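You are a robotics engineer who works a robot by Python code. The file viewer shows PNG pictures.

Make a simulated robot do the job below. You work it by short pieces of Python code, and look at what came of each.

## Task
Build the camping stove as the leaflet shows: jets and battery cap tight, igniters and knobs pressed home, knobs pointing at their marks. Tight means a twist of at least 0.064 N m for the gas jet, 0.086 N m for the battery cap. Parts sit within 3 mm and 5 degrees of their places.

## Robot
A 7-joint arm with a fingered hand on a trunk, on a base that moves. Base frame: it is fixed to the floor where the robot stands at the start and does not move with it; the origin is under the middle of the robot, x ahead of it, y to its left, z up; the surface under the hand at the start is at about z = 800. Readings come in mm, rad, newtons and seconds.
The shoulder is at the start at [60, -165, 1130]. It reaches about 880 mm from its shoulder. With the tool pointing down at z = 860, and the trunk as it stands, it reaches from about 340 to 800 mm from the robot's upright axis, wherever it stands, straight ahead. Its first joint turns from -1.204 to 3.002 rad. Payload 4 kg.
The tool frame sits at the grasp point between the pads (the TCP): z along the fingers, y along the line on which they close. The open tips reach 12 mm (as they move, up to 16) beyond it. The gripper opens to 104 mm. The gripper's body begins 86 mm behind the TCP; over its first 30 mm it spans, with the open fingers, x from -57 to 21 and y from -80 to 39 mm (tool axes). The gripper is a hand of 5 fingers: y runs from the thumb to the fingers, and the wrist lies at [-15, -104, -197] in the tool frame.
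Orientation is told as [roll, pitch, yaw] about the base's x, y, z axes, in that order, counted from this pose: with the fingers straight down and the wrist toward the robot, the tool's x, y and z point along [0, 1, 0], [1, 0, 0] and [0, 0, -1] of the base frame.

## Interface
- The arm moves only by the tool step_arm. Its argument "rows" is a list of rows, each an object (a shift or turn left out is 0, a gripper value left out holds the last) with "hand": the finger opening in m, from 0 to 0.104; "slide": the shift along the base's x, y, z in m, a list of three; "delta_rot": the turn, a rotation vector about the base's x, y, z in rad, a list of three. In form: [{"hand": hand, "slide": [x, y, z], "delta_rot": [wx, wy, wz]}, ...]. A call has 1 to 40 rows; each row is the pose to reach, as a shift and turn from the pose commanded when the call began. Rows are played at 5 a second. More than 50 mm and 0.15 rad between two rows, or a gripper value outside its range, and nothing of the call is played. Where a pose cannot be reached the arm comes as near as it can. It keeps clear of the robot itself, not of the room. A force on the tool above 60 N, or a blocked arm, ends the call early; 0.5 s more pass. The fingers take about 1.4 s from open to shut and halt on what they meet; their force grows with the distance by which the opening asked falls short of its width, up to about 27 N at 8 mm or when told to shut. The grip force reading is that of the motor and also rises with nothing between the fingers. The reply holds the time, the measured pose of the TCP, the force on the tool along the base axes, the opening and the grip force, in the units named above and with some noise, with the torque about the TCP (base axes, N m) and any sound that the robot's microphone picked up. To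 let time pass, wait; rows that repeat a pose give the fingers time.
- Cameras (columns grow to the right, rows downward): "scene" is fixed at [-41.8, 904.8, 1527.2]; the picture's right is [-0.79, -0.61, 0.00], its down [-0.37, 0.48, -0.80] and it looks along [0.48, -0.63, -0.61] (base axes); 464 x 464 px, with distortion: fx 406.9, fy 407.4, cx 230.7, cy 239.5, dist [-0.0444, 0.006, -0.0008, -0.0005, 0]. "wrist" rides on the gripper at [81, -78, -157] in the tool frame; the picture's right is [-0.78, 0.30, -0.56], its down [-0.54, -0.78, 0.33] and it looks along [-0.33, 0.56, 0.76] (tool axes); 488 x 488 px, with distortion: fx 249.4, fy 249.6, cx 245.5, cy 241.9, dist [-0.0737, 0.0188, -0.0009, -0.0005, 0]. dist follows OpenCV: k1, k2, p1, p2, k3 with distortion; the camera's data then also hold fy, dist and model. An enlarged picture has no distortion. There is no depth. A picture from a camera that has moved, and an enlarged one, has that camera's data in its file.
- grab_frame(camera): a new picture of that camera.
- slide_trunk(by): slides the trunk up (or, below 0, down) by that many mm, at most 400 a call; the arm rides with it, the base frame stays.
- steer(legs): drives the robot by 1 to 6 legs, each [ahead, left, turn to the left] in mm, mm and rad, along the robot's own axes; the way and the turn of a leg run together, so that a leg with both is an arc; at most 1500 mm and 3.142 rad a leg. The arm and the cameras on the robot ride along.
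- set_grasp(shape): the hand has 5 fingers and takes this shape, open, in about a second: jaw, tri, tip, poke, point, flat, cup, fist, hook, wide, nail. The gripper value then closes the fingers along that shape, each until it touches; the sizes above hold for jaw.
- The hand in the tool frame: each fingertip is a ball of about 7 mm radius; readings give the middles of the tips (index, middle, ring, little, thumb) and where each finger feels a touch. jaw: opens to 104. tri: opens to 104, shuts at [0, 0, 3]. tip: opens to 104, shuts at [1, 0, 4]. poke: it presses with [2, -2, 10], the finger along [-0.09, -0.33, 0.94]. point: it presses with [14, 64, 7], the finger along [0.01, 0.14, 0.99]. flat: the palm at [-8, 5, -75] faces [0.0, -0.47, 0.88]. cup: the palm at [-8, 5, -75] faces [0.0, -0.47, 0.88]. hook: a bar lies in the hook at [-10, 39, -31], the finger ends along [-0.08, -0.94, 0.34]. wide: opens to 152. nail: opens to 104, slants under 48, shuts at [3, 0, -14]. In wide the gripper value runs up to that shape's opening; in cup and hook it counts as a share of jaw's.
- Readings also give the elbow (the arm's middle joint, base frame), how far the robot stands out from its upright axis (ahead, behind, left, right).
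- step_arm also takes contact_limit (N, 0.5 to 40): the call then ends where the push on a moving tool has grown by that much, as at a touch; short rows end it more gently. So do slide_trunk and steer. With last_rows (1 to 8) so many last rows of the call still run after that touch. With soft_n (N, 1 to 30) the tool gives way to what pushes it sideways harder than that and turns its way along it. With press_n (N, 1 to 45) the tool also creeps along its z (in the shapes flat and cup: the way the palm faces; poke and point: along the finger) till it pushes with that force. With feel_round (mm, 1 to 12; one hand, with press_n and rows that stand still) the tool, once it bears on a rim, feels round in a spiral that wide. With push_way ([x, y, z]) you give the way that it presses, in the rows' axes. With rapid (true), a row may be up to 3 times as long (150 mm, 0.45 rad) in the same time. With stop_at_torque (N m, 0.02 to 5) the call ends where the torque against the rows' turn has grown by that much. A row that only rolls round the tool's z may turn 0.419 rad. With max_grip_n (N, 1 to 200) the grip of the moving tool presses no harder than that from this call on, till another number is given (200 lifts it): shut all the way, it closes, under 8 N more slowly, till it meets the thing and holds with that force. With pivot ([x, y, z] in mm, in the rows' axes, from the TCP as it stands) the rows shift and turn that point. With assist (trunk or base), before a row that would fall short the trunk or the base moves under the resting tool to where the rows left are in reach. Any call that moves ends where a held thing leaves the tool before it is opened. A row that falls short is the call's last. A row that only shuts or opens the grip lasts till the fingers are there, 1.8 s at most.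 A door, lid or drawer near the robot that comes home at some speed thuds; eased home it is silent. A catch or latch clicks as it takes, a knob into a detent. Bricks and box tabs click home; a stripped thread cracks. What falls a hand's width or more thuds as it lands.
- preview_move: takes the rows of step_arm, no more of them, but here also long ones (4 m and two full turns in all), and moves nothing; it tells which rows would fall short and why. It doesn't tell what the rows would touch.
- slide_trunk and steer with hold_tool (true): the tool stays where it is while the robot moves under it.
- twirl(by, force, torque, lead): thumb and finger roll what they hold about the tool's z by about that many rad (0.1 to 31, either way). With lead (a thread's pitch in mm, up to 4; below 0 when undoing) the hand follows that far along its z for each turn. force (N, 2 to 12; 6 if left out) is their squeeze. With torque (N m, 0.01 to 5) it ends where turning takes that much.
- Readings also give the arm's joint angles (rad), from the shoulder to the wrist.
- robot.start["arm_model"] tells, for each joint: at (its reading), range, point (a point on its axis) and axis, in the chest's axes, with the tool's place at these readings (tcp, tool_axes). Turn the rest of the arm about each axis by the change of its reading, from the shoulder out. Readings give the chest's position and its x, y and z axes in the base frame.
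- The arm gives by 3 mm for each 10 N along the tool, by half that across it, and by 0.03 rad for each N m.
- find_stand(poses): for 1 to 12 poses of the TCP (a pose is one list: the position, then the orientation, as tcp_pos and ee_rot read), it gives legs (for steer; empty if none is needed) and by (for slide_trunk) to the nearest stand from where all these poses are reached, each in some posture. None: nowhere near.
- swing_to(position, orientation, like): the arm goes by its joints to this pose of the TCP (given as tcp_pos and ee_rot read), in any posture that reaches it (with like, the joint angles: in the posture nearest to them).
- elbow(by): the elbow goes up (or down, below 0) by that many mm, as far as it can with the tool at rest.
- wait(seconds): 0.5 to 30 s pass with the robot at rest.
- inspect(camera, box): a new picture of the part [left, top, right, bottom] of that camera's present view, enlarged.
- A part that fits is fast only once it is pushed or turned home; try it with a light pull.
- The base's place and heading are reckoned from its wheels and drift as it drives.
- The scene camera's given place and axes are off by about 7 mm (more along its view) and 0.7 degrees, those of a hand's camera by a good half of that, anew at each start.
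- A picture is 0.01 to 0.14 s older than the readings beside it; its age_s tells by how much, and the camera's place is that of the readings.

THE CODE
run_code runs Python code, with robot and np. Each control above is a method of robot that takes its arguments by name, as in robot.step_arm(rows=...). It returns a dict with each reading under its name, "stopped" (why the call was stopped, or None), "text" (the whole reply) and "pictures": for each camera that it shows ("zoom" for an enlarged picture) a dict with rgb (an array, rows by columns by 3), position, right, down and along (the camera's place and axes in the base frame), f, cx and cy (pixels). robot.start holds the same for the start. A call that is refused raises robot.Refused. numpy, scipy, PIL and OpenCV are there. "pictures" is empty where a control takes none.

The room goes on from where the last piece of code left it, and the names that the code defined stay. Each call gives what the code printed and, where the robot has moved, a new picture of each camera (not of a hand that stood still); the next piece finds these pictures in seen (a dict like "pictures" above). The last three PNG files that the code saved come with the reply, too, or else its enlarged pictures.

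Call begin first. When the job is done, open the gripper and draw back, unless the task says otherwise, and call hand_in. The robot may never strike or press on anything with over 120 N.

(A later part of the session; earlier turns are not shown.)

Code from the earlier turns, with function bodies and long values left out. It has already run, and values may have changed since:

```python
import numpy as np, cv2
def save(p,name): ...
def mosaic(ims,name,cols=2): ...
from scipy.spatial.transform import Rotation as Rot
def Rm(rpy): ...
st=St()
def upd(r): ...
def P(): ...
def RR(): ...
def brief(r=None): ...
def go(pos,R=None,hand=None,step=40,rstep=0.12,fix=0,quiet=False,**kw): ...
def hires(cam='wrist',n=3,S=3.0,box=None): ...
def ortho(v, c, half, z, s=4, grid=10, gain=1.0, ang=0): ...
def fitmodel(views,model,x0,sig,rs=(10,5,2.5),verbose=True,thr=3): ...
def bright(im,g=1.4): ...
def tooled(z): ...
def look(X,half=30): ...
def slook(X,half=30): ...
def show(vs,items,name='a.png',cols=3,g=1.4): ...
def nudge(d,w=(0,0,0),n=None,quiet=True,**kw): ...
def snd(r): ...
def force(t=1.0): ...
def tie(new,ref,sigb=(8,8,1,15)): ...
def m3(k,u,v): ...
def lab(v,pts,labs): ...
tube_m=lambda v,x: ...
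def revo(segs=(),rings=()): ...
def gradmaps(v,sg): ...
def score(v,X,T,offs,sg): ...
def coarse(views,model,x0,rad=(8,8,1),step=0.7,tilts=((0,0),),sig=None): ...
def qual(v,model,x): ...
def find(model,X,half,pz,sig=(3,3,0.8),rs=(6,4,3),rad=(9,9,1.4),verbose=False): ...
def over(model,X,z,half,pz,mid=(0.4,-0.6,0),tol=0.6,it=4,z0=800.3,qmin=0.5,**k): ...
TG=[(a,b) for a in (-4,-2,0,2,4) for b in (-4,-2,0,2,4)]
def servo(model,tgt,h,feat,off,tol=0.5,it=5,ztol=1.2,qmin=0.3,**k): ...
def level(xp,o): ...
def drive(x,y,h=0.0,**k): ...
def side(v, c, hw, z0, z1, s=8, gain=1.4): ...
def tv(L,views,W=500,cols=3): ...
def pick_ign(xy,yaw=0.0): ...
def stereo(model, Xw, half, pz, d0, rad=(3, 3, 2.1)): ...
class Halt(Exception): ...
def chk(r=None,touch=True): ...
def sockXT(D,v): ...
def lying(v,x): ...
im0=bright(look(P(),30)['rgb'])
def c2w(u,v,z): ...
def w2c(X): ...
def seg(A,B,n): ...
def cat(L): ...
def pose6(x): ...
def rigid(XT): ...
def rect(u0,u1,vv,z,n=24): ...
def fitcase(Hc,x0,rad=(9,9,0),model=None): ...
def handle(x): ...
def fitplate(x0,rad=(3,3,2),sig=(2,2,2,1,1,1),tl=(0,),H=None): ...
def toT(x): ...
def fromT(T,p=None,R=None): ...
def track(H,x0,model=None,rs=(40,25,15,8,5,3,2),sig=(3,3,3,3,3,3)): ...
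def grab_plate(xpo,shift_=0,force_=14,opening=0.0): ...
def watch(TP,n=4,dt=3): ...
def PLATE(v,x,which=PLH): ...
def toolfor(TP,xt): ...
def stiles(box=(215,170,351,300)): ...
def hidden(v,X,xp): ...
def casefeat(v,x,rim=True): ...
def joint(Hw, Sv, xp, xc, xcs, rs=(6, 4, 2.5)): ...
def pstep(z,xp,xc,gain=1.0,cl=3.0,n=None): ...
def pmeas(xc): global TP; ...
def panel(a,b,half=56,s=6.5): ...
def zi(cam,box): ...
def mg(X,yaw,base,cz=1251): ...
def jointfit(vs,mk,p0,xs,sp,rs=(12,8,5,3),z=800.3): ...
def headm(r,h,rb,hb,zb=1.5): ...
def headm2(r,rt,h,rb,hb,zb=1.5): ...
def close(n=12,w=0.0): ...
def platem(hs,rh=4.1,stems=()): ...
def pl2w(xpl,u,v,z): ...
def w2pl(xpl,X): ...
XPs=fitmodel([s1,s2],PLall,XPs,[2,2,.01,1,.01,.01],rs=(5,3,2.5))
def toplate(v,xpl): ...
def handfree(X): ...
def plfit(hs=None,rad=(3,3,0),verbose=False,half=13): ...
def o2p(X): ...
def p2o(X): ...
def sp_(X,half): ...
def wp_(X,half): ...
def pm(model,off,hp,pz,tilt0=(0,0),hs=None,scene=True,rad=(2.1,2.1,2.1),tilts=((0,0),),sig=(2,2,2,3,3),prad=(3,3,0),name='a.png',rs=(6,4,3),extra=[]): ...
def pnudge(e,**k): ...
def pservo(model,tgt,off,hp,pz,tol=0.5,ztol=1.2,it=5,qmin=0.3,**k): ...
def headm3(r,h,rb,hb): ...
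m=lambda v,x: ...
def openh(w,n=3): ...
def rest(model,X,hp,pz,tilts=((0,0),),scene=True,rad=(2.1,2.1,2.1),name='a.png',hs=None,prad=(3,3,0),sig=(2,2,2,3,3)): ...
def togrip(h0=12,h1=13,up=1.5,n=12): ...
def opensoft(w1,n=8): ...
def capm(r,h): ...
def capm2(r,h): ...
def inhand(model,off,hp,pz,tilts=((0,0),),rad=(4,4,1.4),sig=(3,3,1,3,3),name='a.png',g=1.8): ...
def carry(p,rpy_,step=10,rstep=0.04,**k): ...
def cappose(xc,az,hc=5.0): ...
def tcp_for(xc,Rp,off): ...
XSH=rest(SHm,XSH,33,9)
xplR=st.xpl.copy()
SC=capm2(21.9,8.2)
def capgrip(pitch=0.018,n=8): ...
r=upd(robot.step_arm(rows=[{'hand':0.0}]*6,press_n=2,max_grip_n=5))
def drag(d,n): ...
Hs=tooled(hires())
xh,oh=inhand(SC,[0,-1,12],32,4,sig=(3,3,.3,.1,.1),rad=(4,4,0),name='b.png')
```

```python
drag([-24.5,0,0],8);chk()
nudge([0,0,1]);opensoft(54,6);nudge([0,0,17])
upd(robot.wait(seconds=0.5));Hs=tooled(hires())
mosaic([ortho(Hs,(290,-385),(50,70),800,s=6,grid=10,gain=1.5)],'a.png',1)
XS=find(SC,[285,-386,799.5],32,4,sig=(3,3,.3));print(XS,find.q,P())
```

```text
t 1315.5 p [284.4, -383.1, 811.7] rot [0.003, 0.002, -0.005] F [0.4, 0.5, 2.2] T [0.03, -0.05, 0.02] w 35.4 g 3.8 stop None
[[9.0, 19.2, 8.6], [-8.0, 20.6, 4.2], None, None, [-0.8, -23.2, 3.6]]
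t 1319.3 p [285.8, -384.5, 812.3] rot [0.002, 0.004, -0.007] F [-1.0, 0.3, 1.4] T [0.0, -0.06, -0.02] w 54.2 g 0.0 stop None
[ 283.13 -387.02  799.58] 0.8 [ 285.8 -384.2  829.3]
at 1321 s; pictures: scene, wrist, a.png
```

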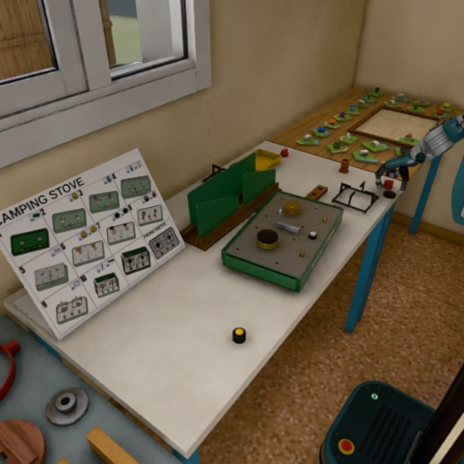

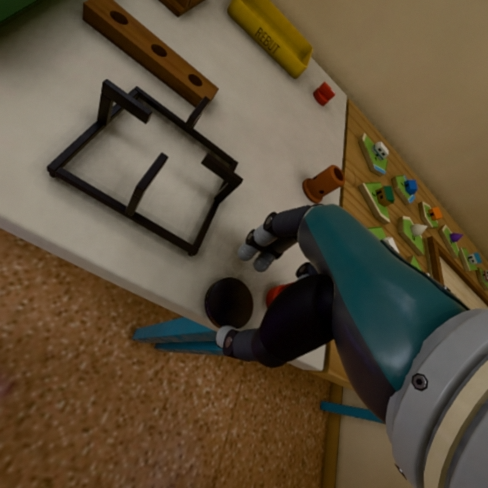

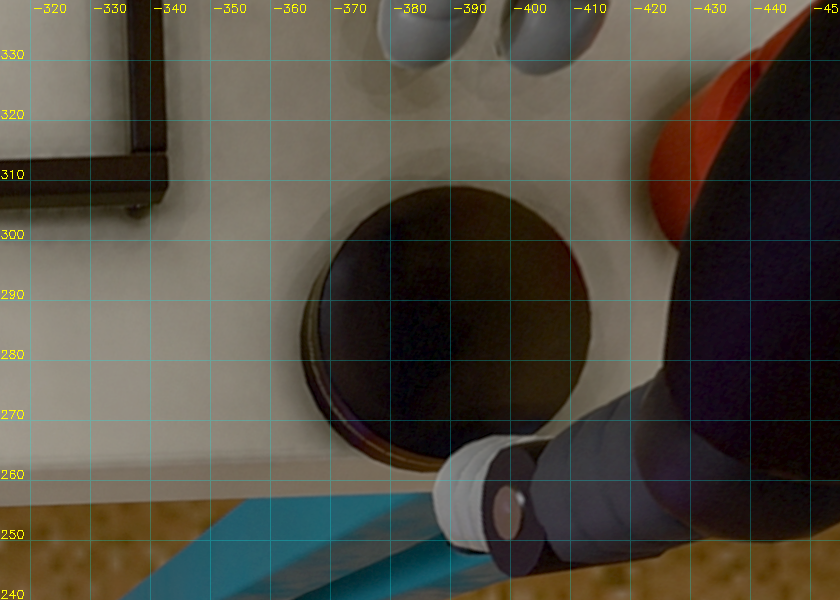

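```python
go([283.5,-387,828],[0,-0.075,0.0],quiet=True)
XS=over(SC,XS,26,32,4,mid=(0,-0.3,3.5),z0=799.5,it=3,sig=(3,3,.3))
r=nudge([0,0,-12],contact_limit=3);chk(touch=False)
r=nudge([0,0,-10],n=8,contact_limit=2.5,quiet=False)
r=upd(robot.step_arm(rows=[{}]*4,press_n=1.5));brief();print(r.get('touch'))
r=upd(robot.step_arm(rows=[{'hand':0.0}]*5,press_n=1.5,max_grip_n=8));brief();print(r['fingertips'],r.get('touch'))
r=upd(robot.step_arm(rows=[{}]*6,press_n=4));brief();print(r['fingertips'],r.get('touch'))
save(dict(rgb=bright(look(P()+[0,0,-5],36)['rgb'],1.8)),'a.png')
```

```text
part [ 282.97 -388.18  799.  ] q 0.88 e [ 0.3  -0.38  1.41]
  part [ 283.43 -387.29  800.42] q 0.86 e [ 0.07 -0.69  0.73]
  part [ 282.8  -388.26  798.38] q 0.89 e [ 0.04  0.54 -0.11]
t 1328.7 p [283.9, -387.9, 808.5] rot [-0.003, -0.076, 0.001] F [0.4, 0.3, 1.6] T [0.01, -0.06, -0.04] w 54.4 g 0.0 stop stopped in row 8: the force on the tool changed by as much as was asked; the commanded pose now lies on the row's line, as far along as the tool got
t 1329.7 p [283.2, -387.3, 810.0] rot [-0.003, -0.076, 0.001] F [-0.7, 0.3, 2.8] T [-0.02, -0.07, 0.02] w 54.2 g 0.1 stop None
[None, [-12.1, 33.3, 12.0], None, None, None]
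t 1331.7 p [283.3, -387.2, 810.0] rot [-0.003, -0.077, 0.001] F [0.2, -0.8, 3.4] T [0.0, -0.06, -0.03] w 38.0 g 8.3 stop None
[[9.2, 24.9, 4.1], [-9.0, 25.8, 3.2], [-24.4, -6.5, -63.4], [-36.0, -6.5, -68.9], [0.0, -26.7, 3.5]] [[7.8, 21.5, 4.9], [-9.7, 22.2, 5.8], None, None, [0.9, -21.3, 2.6]]
t 1333.0 p [283.5, -387.2, 810.0] rot [-0.003, -0.077, 0.001] F [-1.1, 1.1, 4.2] T [0.02, -0.08, 0.01] w 38.0 g 8.0 stop None
[[9.2, 24.9, 4.1], [-9.0, 25.8, 3.2], [-25.0, -4.7, -65.6], [-37.0, -4.9, -70.2], [0.0, -26.7, 3.5]] [[8.8, 20.7, 6.4], [-9.4, 22.0, 5.4], None, None, [0.1, -22.1, 3.2]]
at 1333 s; pictures: scene, wrist, a.png
```

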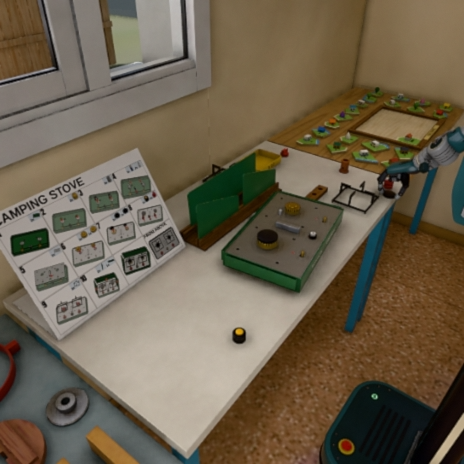

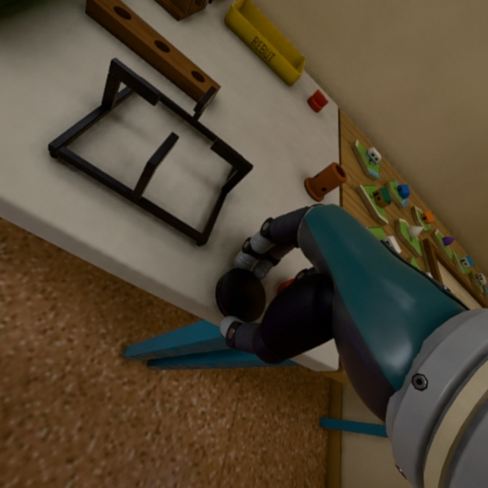

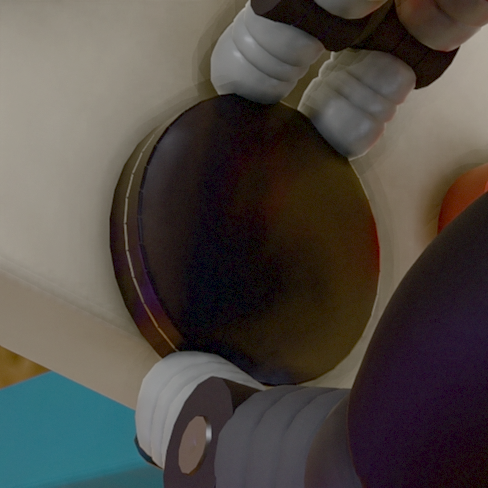

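```python
nudge([0,0,1.2],n=2);upd(robot.step_arm(rows=[{'hand':0.0}]*2));print(st.r['width'],st.r['touch'],st.r['ft_force'])
nudge([0,0,4],n=2,quiet=False);chk()
print(force(1),st.r['touch'],st.r['width'])
im0=bright(look(P()+[0,0,-5],34)['rgb'],1.8)
print(force(3),st.r['touch'],st.r['width'])
im5=bright(look(P()+[0,0,-5],34)['rgb'],1.8)
mosaic([im0,im5],'a.png')
```

```text
38.0 [[7.8, 22.2, 5.7], [-8.9, 22.4, 5.7], None, None, [-0.5, -21.2, 2.9]] [0.0, 0.0, 4.6]
t 1334.7 p [283.2, -385.5, 812.1] rot [-0.001, -0.076, 0.004] F [0.4, -0.1, -0.4] T [0.04, -0.01, -0.01] w 37.8 g 8.0 stop None
[ 0.12 -0.25 -0.64] [[7.2, 20.0, 4.1], [-7.2, 21.4, 4.0], None, None, [-0.3, -22.0, 2.7]] 37.8
[ 0.11 -0.03 -0.63] [[6.8, 20.4, 4.6], [-7.1, 21.5, 3.8], None, None, [-0.5, -22.1, 3.2]] 37.8
at 1339 s; pictures: scene, wrist, a.png
```

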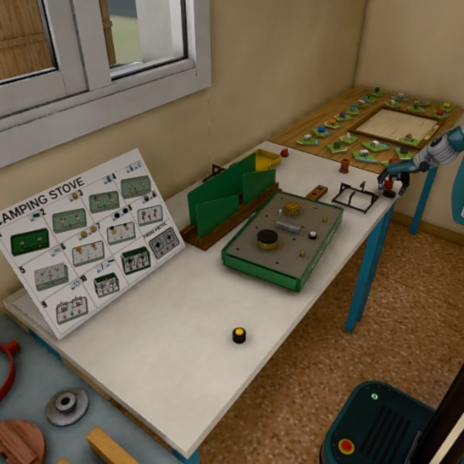

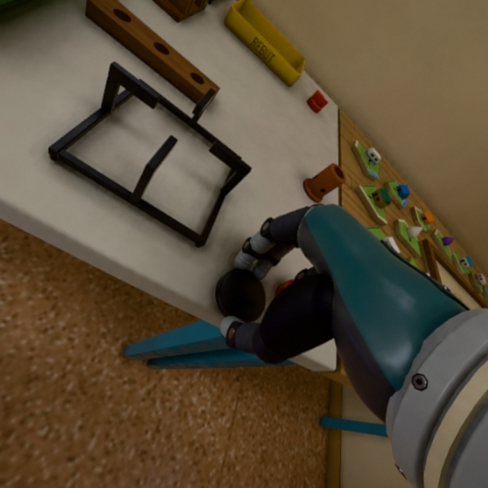

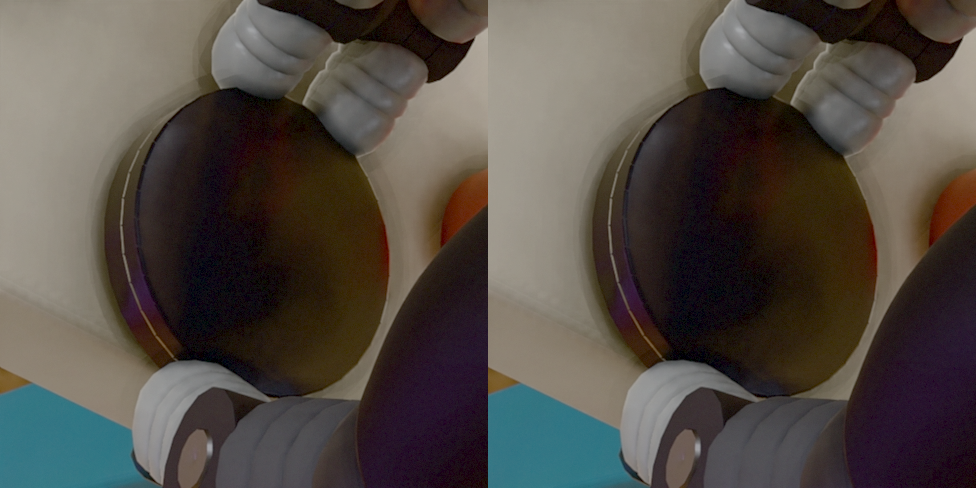

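```python
Rc=RR()
def path(pts,R=None,step=22,**k):
    p0=P();R0=RR();pts=[p0]+[np.array(p,float) for p in pts]
    s=np.r_[0,np.cumsum([np.linalg.norm(b-a) for a,b in zip(pts,pts[1:])])];n=int(np.ceil(s[-1]/step*1.5))
    t=np.linspace(0,1,n+1)[1:];t=(3*t**2-2*t**3)
    w=np.zeros(3) if R is None else Rot.from_matrix(R@R0.T).as_rotvec()
    rows=[{'slide':((np.array([np.interp(a*s[-1],s,[p[i] for p in pts]) for i in range(3)])-p0)/1000).tolist(),'delta_rot':(w*a).tolist()} for a in t]
    assert len(rows)<=40,len(rows)
    r=upd(robot.step_arm(rows=rows,**k));snd(r);brief();print('  ',r.get('touch'));return r
path([[284,-386,820],[330,-386,823],[445,-386,826]],step=20);chk()
st.xpl=xplR.copy();tg=p2o([-0.8,-90.3,874+5])+[0,0,12];print(tg)
path([[465,-330,850],[460,-170,885],tg+[0,-50,3],tg],step=28);chk()
xh,oh=pm(SC,[-1,0,11.5],32,4,tilts=TG)
```

```text
t 1342.4 p [445.1, -388.2, 827.9] rot [-0.001, -0.076, 0.004] F [-0.5, -0.1, 0.3] T [0.04, 0.01, -0.01] w 37.6 g 8.4 stop None
   [[7.3, 19.9, 4.1], [-6.9, 21.3, 3.9], None, None, [-0.1, -22.2, 2.7]]
[456.01 -20.73 890.27]
t 1347.4 p [455.6, -19.0, 888.6] rot [-0.001, -0.076, 0.004] F [-0.1, -0.2, -1.0] T [0.01, 0.04, -0.03] w 35.6 g 8.1 stop None
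   [[6.3, 20.1, 3.4], [-7.1, 21.3, 4.3], None, None, [-0.5, -22.8, 3.9]]
  part [  0.36 -90.63 878.71   0.7   -0.8 ] in tool [-1.27  0.21 11.05] F [0.05, 0.33, -0.55] q [0.61 0.62] holes [0.08 0.23 0.09 0.1  0.11]
at 1348 s; pictures: scene, wrist, a.png
```

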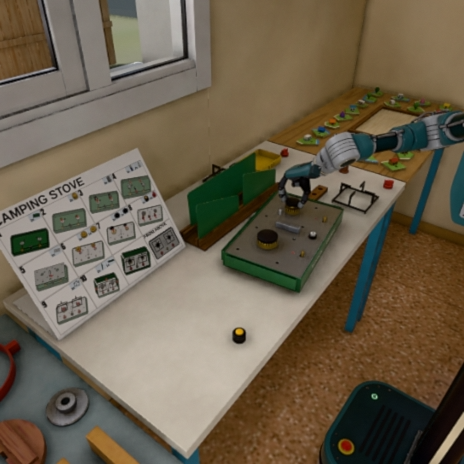

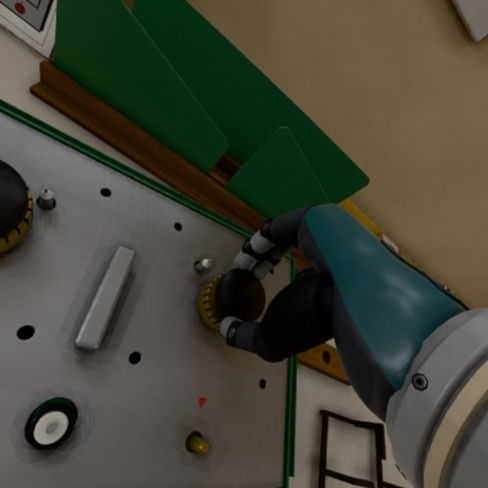

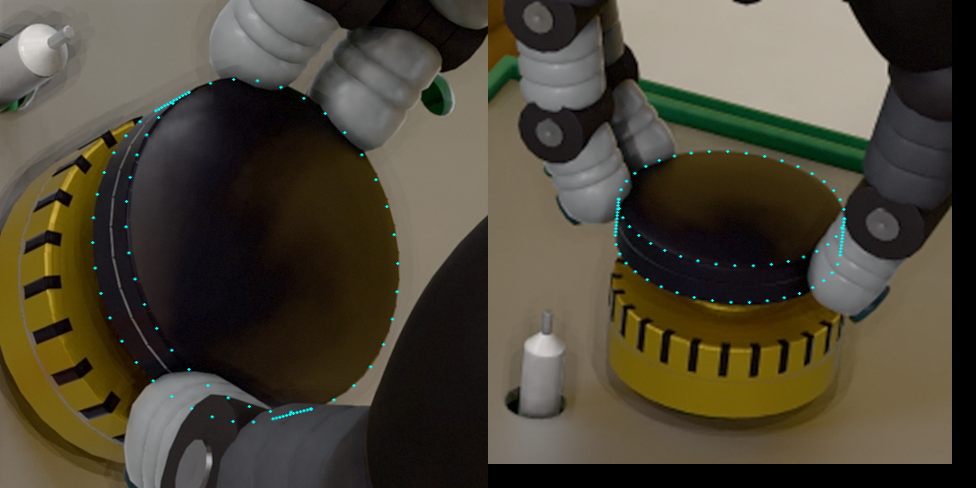

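```python
xh,oh=pservo(SC,[-0.8,-90.4,876],oh,32,4,tol=0.6,tilt0=xh[3:],it=3)
r=nudge([0,0,-9.5],n=7,contact_limit=2.5,quiet=False)
xh,oh=pm(SC,oh,32,4,tilt0=xh[3:],name='b.png');print(st.r.get('touch'),XSH[2]+15.5)
if xh[2]<871.3:
    opensoft(54);nudge([0,0,35],contact_limit=4,quiet=False)
    XSC=rest(SC,[-.8,-90.4,869.5],32,2)
    print(fitmodel(rest.vs,revo(segs=[(23.2,0,14,'sb')]),XSH,[2,2,.5,.3,.3],rs=(6,4,3)))
```

```text
part [  0.6  -90.92 878.29  -0.34  -0.46] in tool [-1.44  0.5  11.46] F [-0.15, -0.07, -0.75] q [0.64 0.71] holes [0.08 0.19 0.1  0.12 0.1 ]
  part [ -0.9  -90.35 876.3   -0.08  -1.15] in tool [-1.64  0.75 11.41] F [0.11, -0.19, -0.82] q [0.68 0.72] holes [0.07 0.22 0.1  0.12 0.13]
t 1351.9 p [453.8, -19.8, 879.9] rot [-0.001, -0.076, 0.004] F [-0.4, -0.1, -0.2] T [0.01, -0.02, 0.0] w 35.4 g 8.2 stop stopped in row 7: the force on the tool changed by as much as was asked; the commanded pose now lies on the row's line, as far along as the tool got
  part [ -0.74 -91.28 870.38  -1.12  -0.05] in tool [-1.45  0.62 10.86] F [-0.45, 0.52, -0.11] q [0.71 0.59] holes [0.08 0.25 0.08 0.11 0.14]
[[6.8, 19.9, 2.8], [-7.1, 20.5, 3.1], None, None, [0.1, -23.0, 4.3]] 869.3808917297315
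t 1354.8 p [453.9, -19.9, 880.0] rot [-0.001, -0.076, 0.004] F [-0.5, -0.1, -0.3] T [-0.04, 0.04, 0.02] w 53.5 g 0.0 stop None
t 1356.6 p [453.3, -17.6, 916.4] rot [0.0, -0.078, 0.002] F [0.7, 0.6, -0.4] T [-0.01, 0.02, 0.01] w 53.5 g 0.1 stop None
  rest [ -1.2  -91.09 870.06   0.02  -0.49] q [0.64, 0.8]
[ -0.71 -90.7  853.97  -0.78   0.05] n 66 med 0.43
[ -0.71 -90.7  853.97  -0.78   0.05]
at 1357 s; pictures: scene, wrist, b.png, a.png
```

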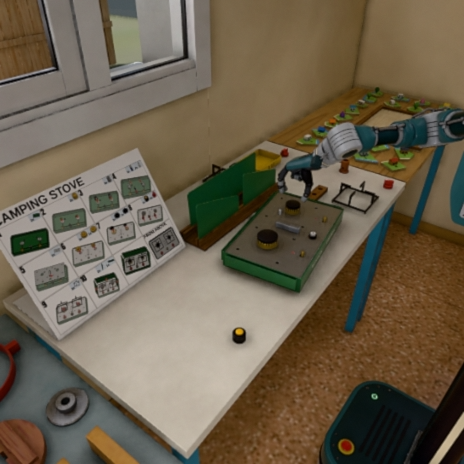

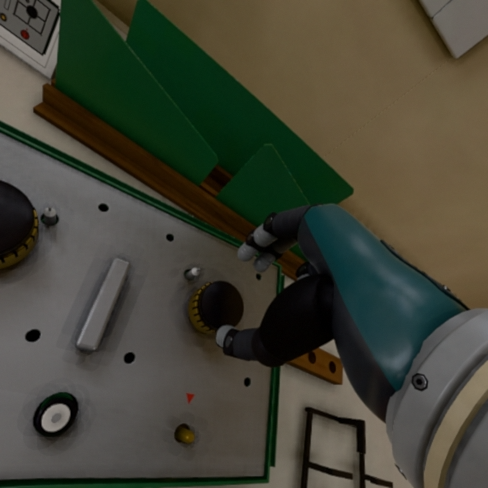

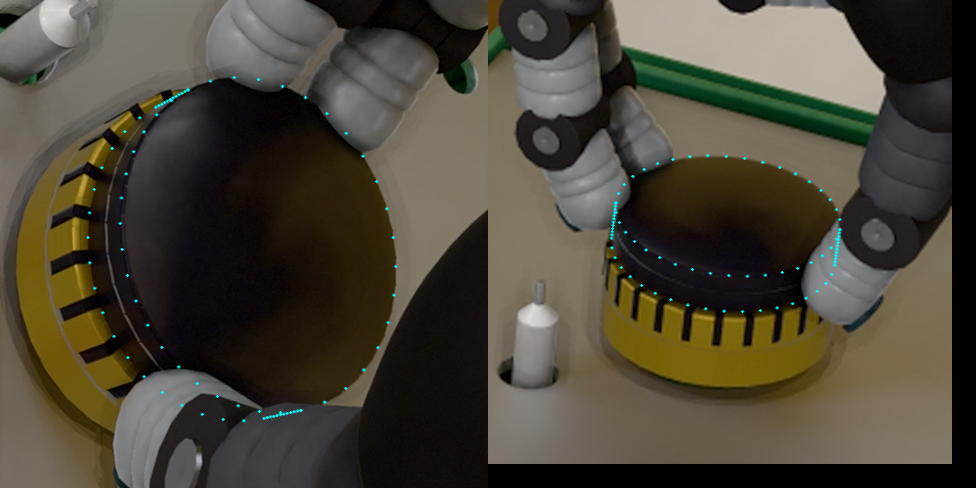

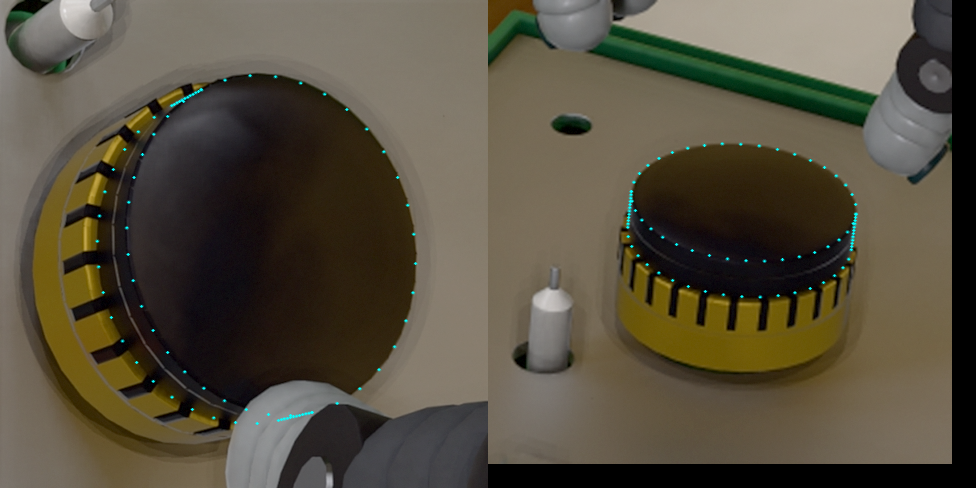

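```python
go([420,-30,900],[0,0,0.3],quiet=True);upd(robot.wait(seconds=0.5));plfit()
A=[wp_([-103,-90.6,860],14),wp_([-99,-.6,858],20),sp_([-103,-90.6,858],14),sp_([-99,-.6,856],20)]
go([410,120,905],[0,0,0.6],quiet=True);upd(robot.wait(seconds=0.5));plfit()
B=[wp_([-103,89.4,860],14),sp_([-103,89.4,858],14)]
show(A+B,[],'a.png',3,g=1.6)
```

```text
at 1361 s; pictures: scene, wrist, a.png
```

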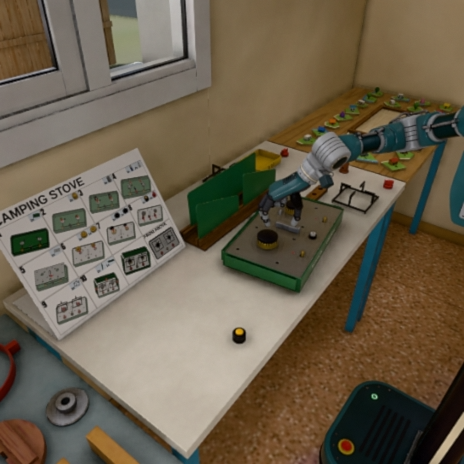

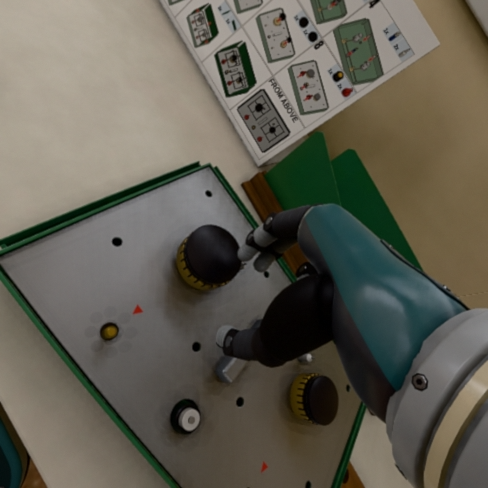

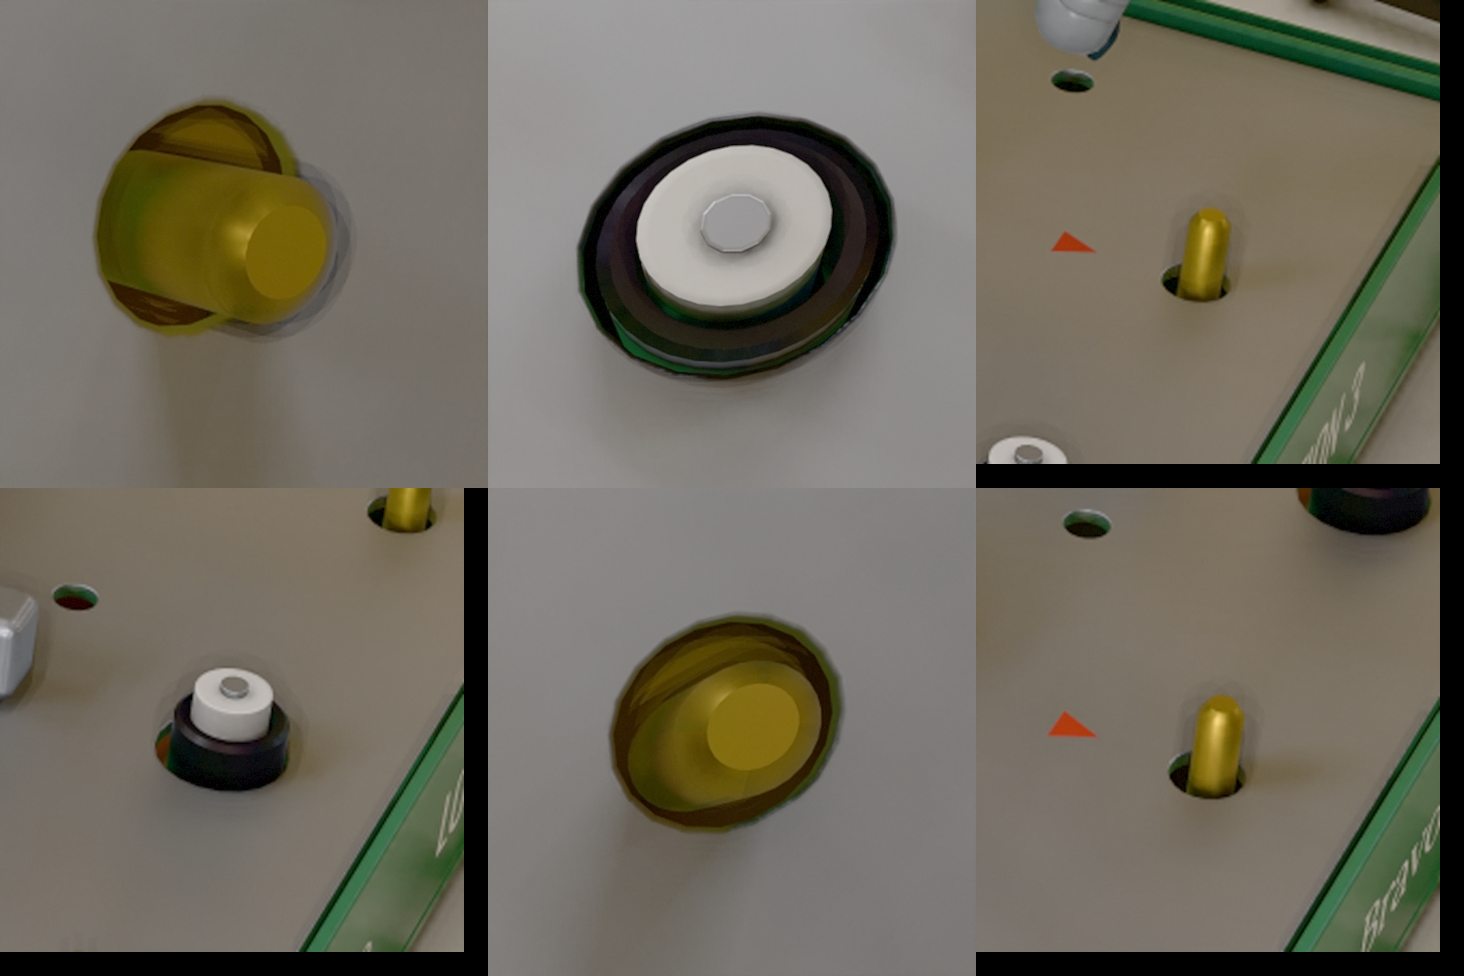

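```python
STEM=revo(segs=[(4.05,-14,-3.5,'s')],rings=[(2.55,0)])
stR=coarse([A[0],A[2]],STEM,[-103,-90.6,865],(1.5,1.5,1),step=0.3);stR=fitmodel([A[0],A[2]],STEM,stR,[2,2,2],rs=(10,6,4))
stL=coarse(B,STEM,[-103,89.4,865],(1.5,1.5,1),step=0.3);stL=fitmodel(B,STEM,stL,[2,2,2],rs=(10,6,4))
BT=revo(segs=[(10.5,-6,-1.5,'s')],rings=[(7.0,6)])
bt=coarse([A[1],A[3]],BT,[-99,-.6,856.5],(1.5,1.5,1),step=0.3);bt=fitmodel([A[1],A[3]],BT,bt,[2,2,2],rs=(10,6,4))
show([A[0],A[2],B[0],B[1],A[1],A[3]],lambda v:[STEM(v,stR)[0],STEM(v,stL)[0],BT(v,bt)[0]],'a.png',3,g=1.6)
for base in [(-100,400),(-120,500),(-150,450),(-150,550)]:
    print(base,[[round(float(mg(X,y,base)),2) for y in (-0.3,0,0.4,0.8,1.2,1.6)] for X in [(305,425,820),(337,50,870)]])
```

```text
[-102.49  -91.25  863.93] n 130 med 0.52
[-102.7    89.2   864.39] n 131 med 0.51
[-98.4    0.26 857.03] n 132 med 0.48
(-100, 400) [[0.23, 0.45, 0.44, 0.48, 0.57, 0.71], [0.44, 0.49, 0.61, 0.77, 0.69, 0.69]]
(-120, 500) [[0.42, 0.39, 0.41, 0.48, 0.6, 0.74], [0.7, 0.78, 0.87, 0.57, 0.58, 0.58]]
(-150, 450) [[0.39, 0.52, 0.52, 0.59, 0.71, 0.86], [0.67, 0.74, 0.88, 0.74, 0.67, 0.63]]
(-150, 550) [[0.46, 0.45, 0.49, 0.59, 0.72, 0.87], [0.92, 1.02, 0.7, 0.59, 0.67, 0.35]]
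at 1361 s; pictures: a.png
```

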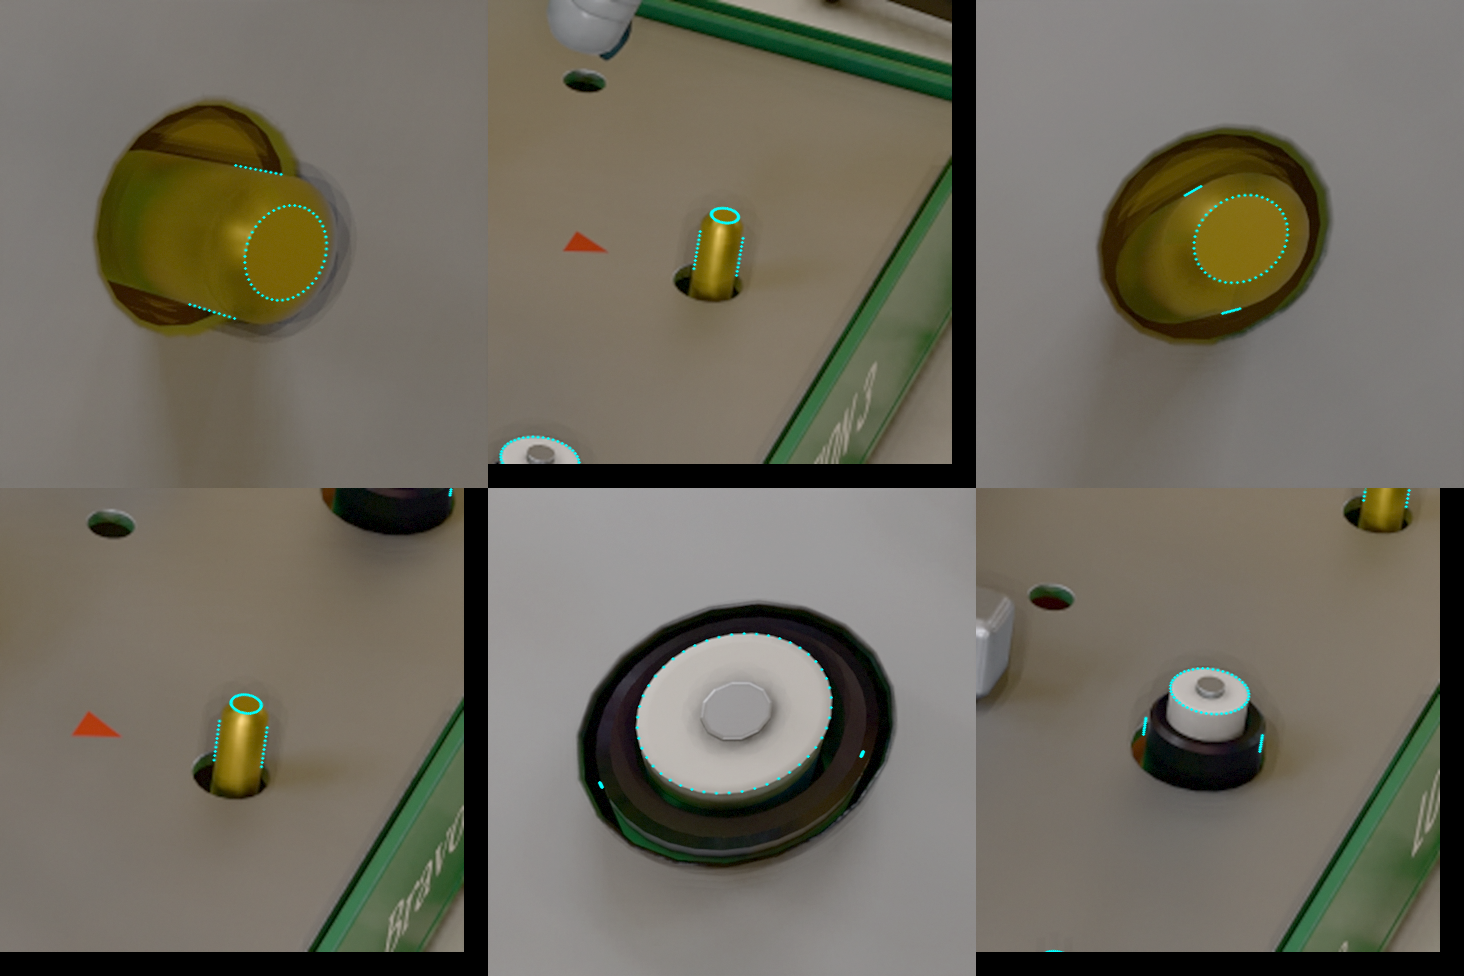

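```python
btC=np.array([-98.7,-0.6,856.5])
go([430,60,960],[0,0,0.8],quiet=True)
drive(-150,450)
go([315,410,890],[0,0,0.9],hand=50);upd(robot.wait(seconds=0.5));print(st.r['elbow'],st.r['joint angles'])
v1=look([308,425,812],28);v3=slook([305,425,812],28)
go([300,340,880],[0,0,0.9]);upd(robot.wait(seconds=0.5))
v2=look([308,425,812],28)
show([v1,v2,v3],[],'a.png',3,g=1.9)
```

```text
base [-148.9, 443.4, 0.005] None [347.3, 426.1, 958.1]
t 1366.5 p [318.6, 410.2, 889.1] rot [0.0, 0.002, 0.901] F [-0.4, 0.1, 0.1] T [0.03, -0.01, -0.01] w 49.9 g 0.0 stop None
[109.1, 41.7, 1106.6] [0.927, 0.841, -1.307, 2.012, 0.923, -0.916, 0.284]
t 1367.9 p [298.6, 339.5, 876.9] rot [0.0, -0.004, 0.9] F [0.0, 1.0, 0.6] T [0.0, 0.01, 0.03] w 49.9 g 0.0 stop None
at 1368 s; pictures: scene, wrist, a.png
```

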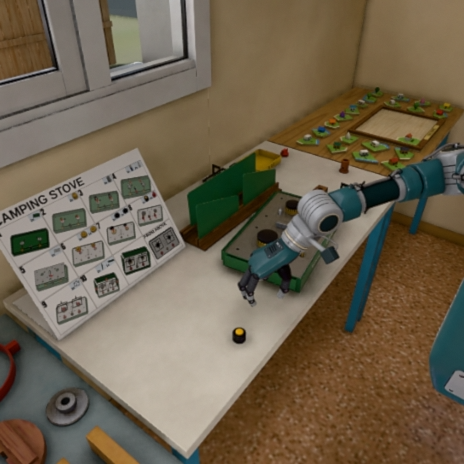

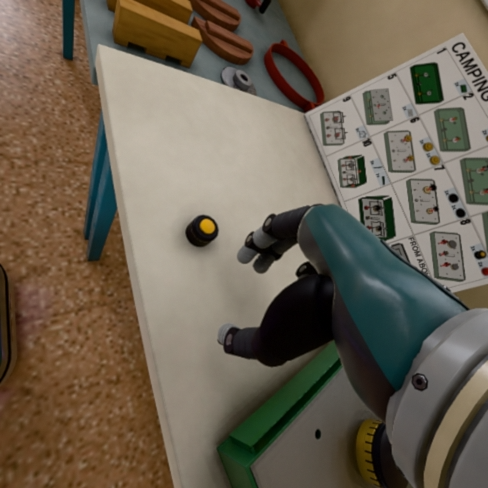

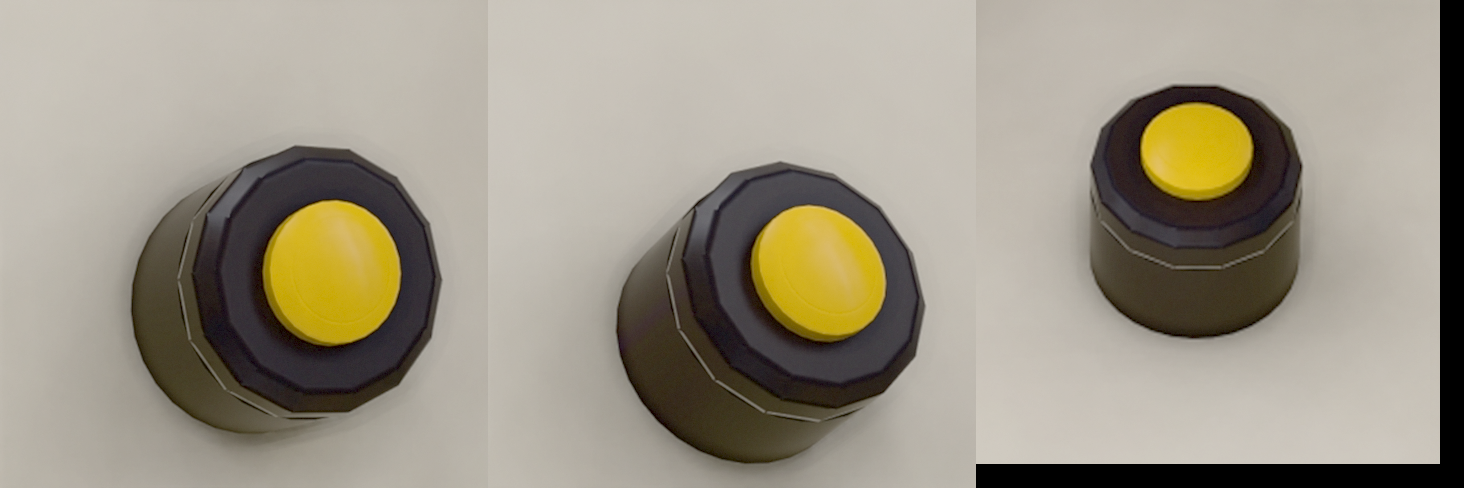

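```python
def bcm(r,h,rb,hb): return revo(segs=[(r,0,14,'sb'),(r+0.15,14,h,'t')],rings=[(rb,hb)])
vs=[v1,v2,v3]
xs=[coarse([v],bcm(14,20,7.3,25),[a,b,800],(10,10,0),step=0.6) for v,(a,b) in zip(vs,[(312,421),(312,421),(305,425)])];print(xs)
x=jointfit(vs,bcm,[14,20,7.3,25],xs,[1,3,1,3],rs=(14,10,6,4),z=799.7)
```

```text
[array([310.4, 419.4, 800. ]), array([311.6, 416.4, 800. ]), array([311.2, 423.4, 800. ])]
[ 15.34  19.19   8.    23.93 312.35 419.52 311.99 417.57 311.76 422.06] n 318 med 0.29
at 1368 s; pictures: a.png
```

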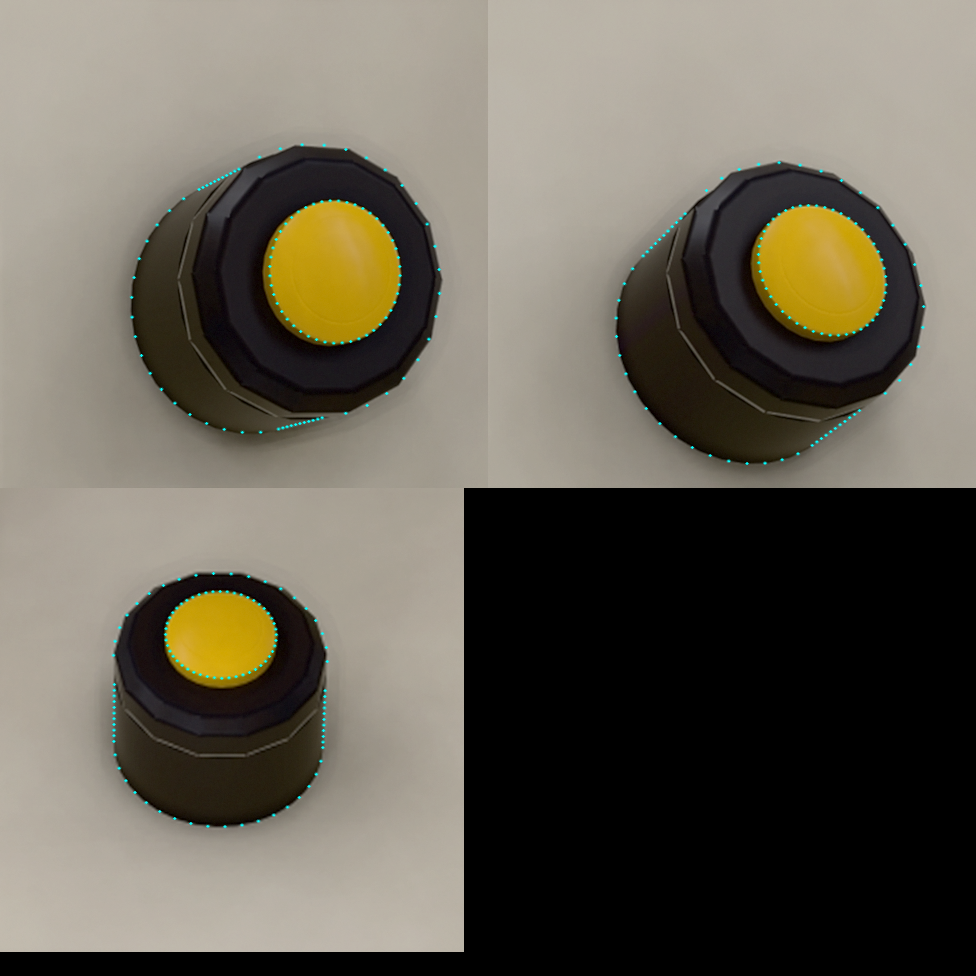

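```python
BC=bcm(15.34,19.2,8.0,23.9)
go([300,400,880],[0,0,0.9],quiet=True)
go([312.2,419,850],[0,0,0.9],hand=44,contact_limit=5);chk(touch=False)
XB=over(BC,[312.2,419,799.7],38,24,12,mid=(0,0.3,0),z0=799.7,it=3,sig=(3,3,.4))
nudge([0,0,-20],contact_limit=3);chk(touch=False)
xh,oh=inhand(BC,[0,0,18],24,12,sig=(3,3,.6,.1,.1),rad=(3,3,0),name='b.png')
e=RR()@(oh-[0,0.3,18])
if np.linalg.norm(e)>1.2: nudge(e);xh,oh=inhand(BC,[0,0,18],24,12,sig=(3,3,.6,.1,.1),rad=(3,3,0),name='b.png')
close(12);chk()
nudge([0,0,10],quiet=False);chk()
xh,oh=inhand(BC,oh,24,12,sig=(3,3,.6,3,3),rad=(3,3,0),tilts=TG)
```

```text
t 1372.2 p [312.2, 418.2, 851.2] rot [0.0, -0.002, 0.9] F [0.7, -0.3, -0.9] T [0.02, 0.0, -0.01] w 44.2 g 0.0 stop None
  part [311.09 418.05 800.11] q 0.91 e [ -1.3   -0.29 -13.09]
  part [311.51 418.8  800.51] q 0.89 e [ 0.02  0.46 -2.19]
  part [310.76 418.73 799.56] q 0.90 e [-1.23 -0.11  0.66]
  in hand [-0.06 -1.49 19.24] tilt [0.13 0.12] q 0.85 F [0.08, -0.03, -0.17] None
  in hand [ 0.22  0.43 17.48] tilt [0.1  0.08] q 0.87 F [0.1, -0.03, -0.54] None
t 1379.6 p [310.9, 419.2, 816.8] rot [0.0, -0.002, 0.9] F [-0.2, -0.5, -0.2] T [0.01, 0.0, 0.0] w 26.0 g 8.9 stop None
   [[6.3, 11.5, 2.6], [-7.2, 13.6, 3.1], None, None, [-0.2, -15.5, 1.9]] [[8.5, 17.3, 3.2], [-7.5, 17.1, 3.0], [-24.4, -8.1, -59.6], [-35.8, -7.7, -66.5], [1.2, -21.4, 2.6]]
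t 1380.5 p [309.4, 417.6, 827.3] rot [0.0, -0.002, 0.9] F [0.3, 0.5, 0.2] T [0.04, -0.02, -0.06] w 25.2 g 10.7 stop None
  in hand [ 0.44 -0.51 16.65] tilt [2.61 0.52] q 0.78 F [-0.21, -0.24, 0.11] [[6.5, 11.8, 3.5], [-7.4, 13.0, 3.8], None, None, [0.4, -16.0, 2.2]]
at 1381 s; pictures: scene, wrist, b.png, a.png
```

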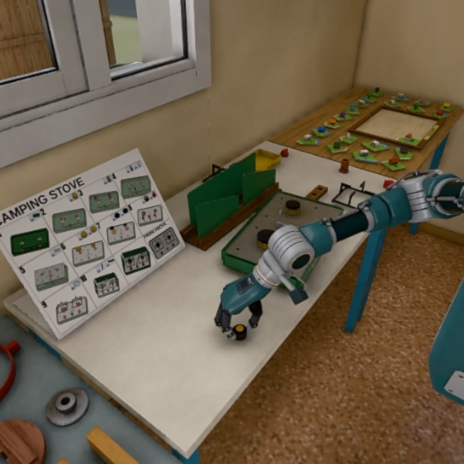

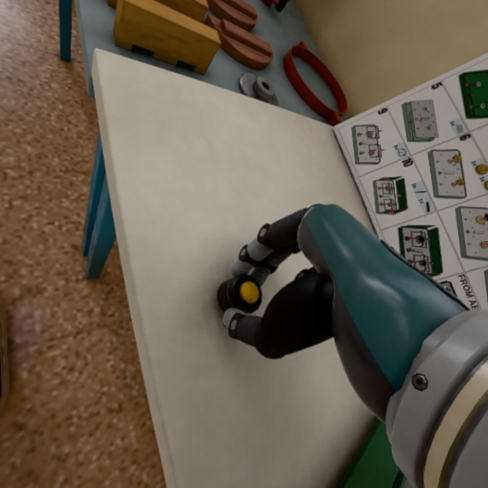

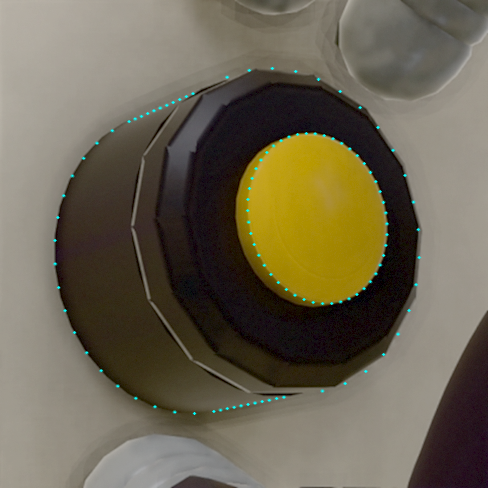

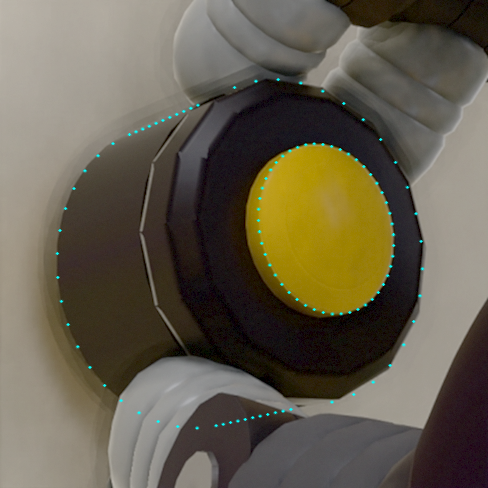

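```python
path([[310,415,860],[325,300,900],[340,52,900]],Rm([0,0,0.7]),step=25);chk();print(st.r['elbow'],st.r['joint angles'])
st.xpl=np.r_[XPs[:3]+[4,-4,-1.5],9.0,0,0]
upd(robot.wait(seconds=0.5));plfit(rad=(10,10,0),verbose=True);print(plfit.info)
xh,oh=pm(BC,[-1,0.5,18],24,12,tilts=TG)
```

```text
t 1386.4 p [341.0, 52.4, 899.8] rot [-0.003, 0.0, 0.698] F [0.0, 0.1, -0.9] T [-0.02, 0.01, 0.01] w 22.5 g 12.2 stop None
   [[6.7, 12.1, 3.1], [-7.5, 13.5, 3.4], None, None, [-0.4, -16.5, 2.6]]
[-32.4, -52.6, 1207.4] [0.815, 1.421, -1.166, 1.592, 1.929, -0.709, -0.808]
[441.87  62.55 848.8    9.89   0.02  -0.05] n 191 med 1.21
{(-57, 147): np.float64(0.21), (-57, 33): np.float64(0.15), (-57, -147): np.float64(0.08), (57, 147): np.float64(0.12)}
  part [-101.46    7.2   882.87    2.87   -0.62] in tool [ 0.34 -0.28 17.32] F [-0.09, -0.12, -0.05] q [0.77 0.87] holes [0.18 0.15 0.06 0.14]
at 1387 s; pictures: scene, wrist, a.png
```

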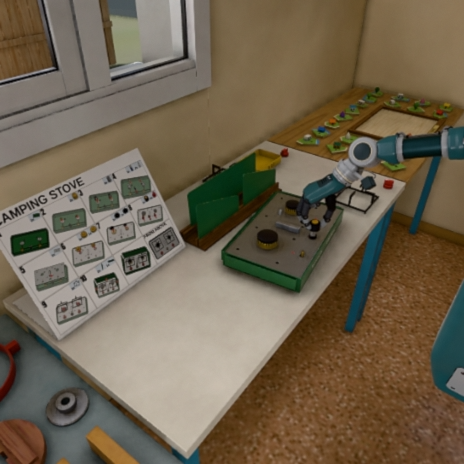

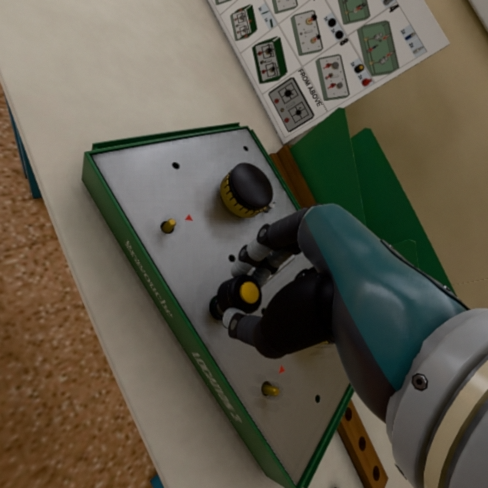

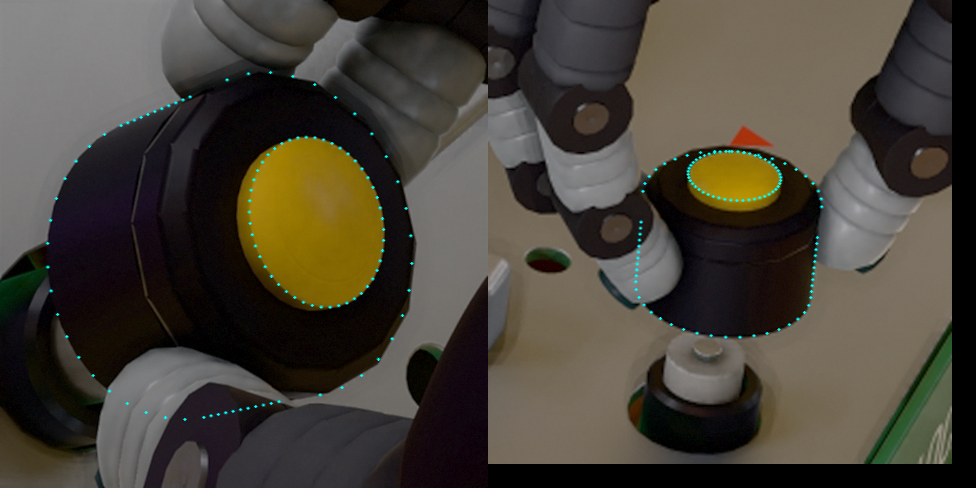

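```python
def plevel(xp,o):
    w=pose6(st.xpl)@np.radians([xp[4],-xp[3],0]);r_=RR()@np.array(o);nudge(r_-Rot.from_rotvec(w).apply(r_),w)
plevel(xh,oh);chk()
xh,oh=pservo(BC,btC+[0,0,11],oh,24,12,tol=1.0,it=3)
if np.hypot(*xh[3:5])>0.8: plevel(xh,oh)
xh,oh=pservo(BC,btC+[0,0,2.5],oh,24,12,tol=0.45,it=5)
r=nudge([0,0,-10],n=8,contact_limit=3,quiet=False)
xh,oh=pm(BC,oh,24,12,tilt0=xh[3:]);print(st.r.get('touch'))
```

```text
part [-101.51    7.34  882.89    0.34   -0.07] in tool [ 0.35 -0.29 17.34] F [-0.07, -0.15, -0.14] q [0.78 0.81] holes [0.17 0.14 0.06 0.11]
  part [-98.98  -0.95 867.09  -0.76  -0.23] in tool [-0.19 -0.31 16.96] F [-0.27, -0.04, -0.19] q [0.79 0.82] holes [0.2  0.16 0.06 0.11]
  part [-98.95  -0.95 867.23  -0.84  -0.22] in tool [-0.19 -0.28 16.96] F [-0.18, -0.01, -0.17] q [0.77 0.82] holes [0.18 0.14 0.06 0.12]
  part [-98.95  -0.3  858.54  -2.1    0.18] in tool [ 0.12 -0.1  17.05] F [-0.02, 0.51, 0.02] q [0.78 0.8 ] holes [0.11 0.25 0.06 0.11]
t 1394.1 p [344.1, 46.5, 871.1] rot [-0.036, -0.031, 0.699] F [1.0, -0.6, 0.5] T [-0.03, 0.03, 0.01] w 24.2 g 12.2 stop stopped in row 6: the force on the tool changed by as much as was asked; the commanded pose now lies on the row's line, as far along as the tool got
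  part [-98.4   -1.21 853.02  -0.07  -0.65] in tool [-0.53  0.81 18.64] F [0.03, 0.1, 0.2] q [0.69 0.82] holes [0.11 0.24 0.45 0.09]
[[5.4, 11.3, 3.9], [-8.1, 12.5, 2.8], None, None, [-0.3, -15.1, 2.3]]
at 1395 s; pictures: scene, wrist, a.png
```

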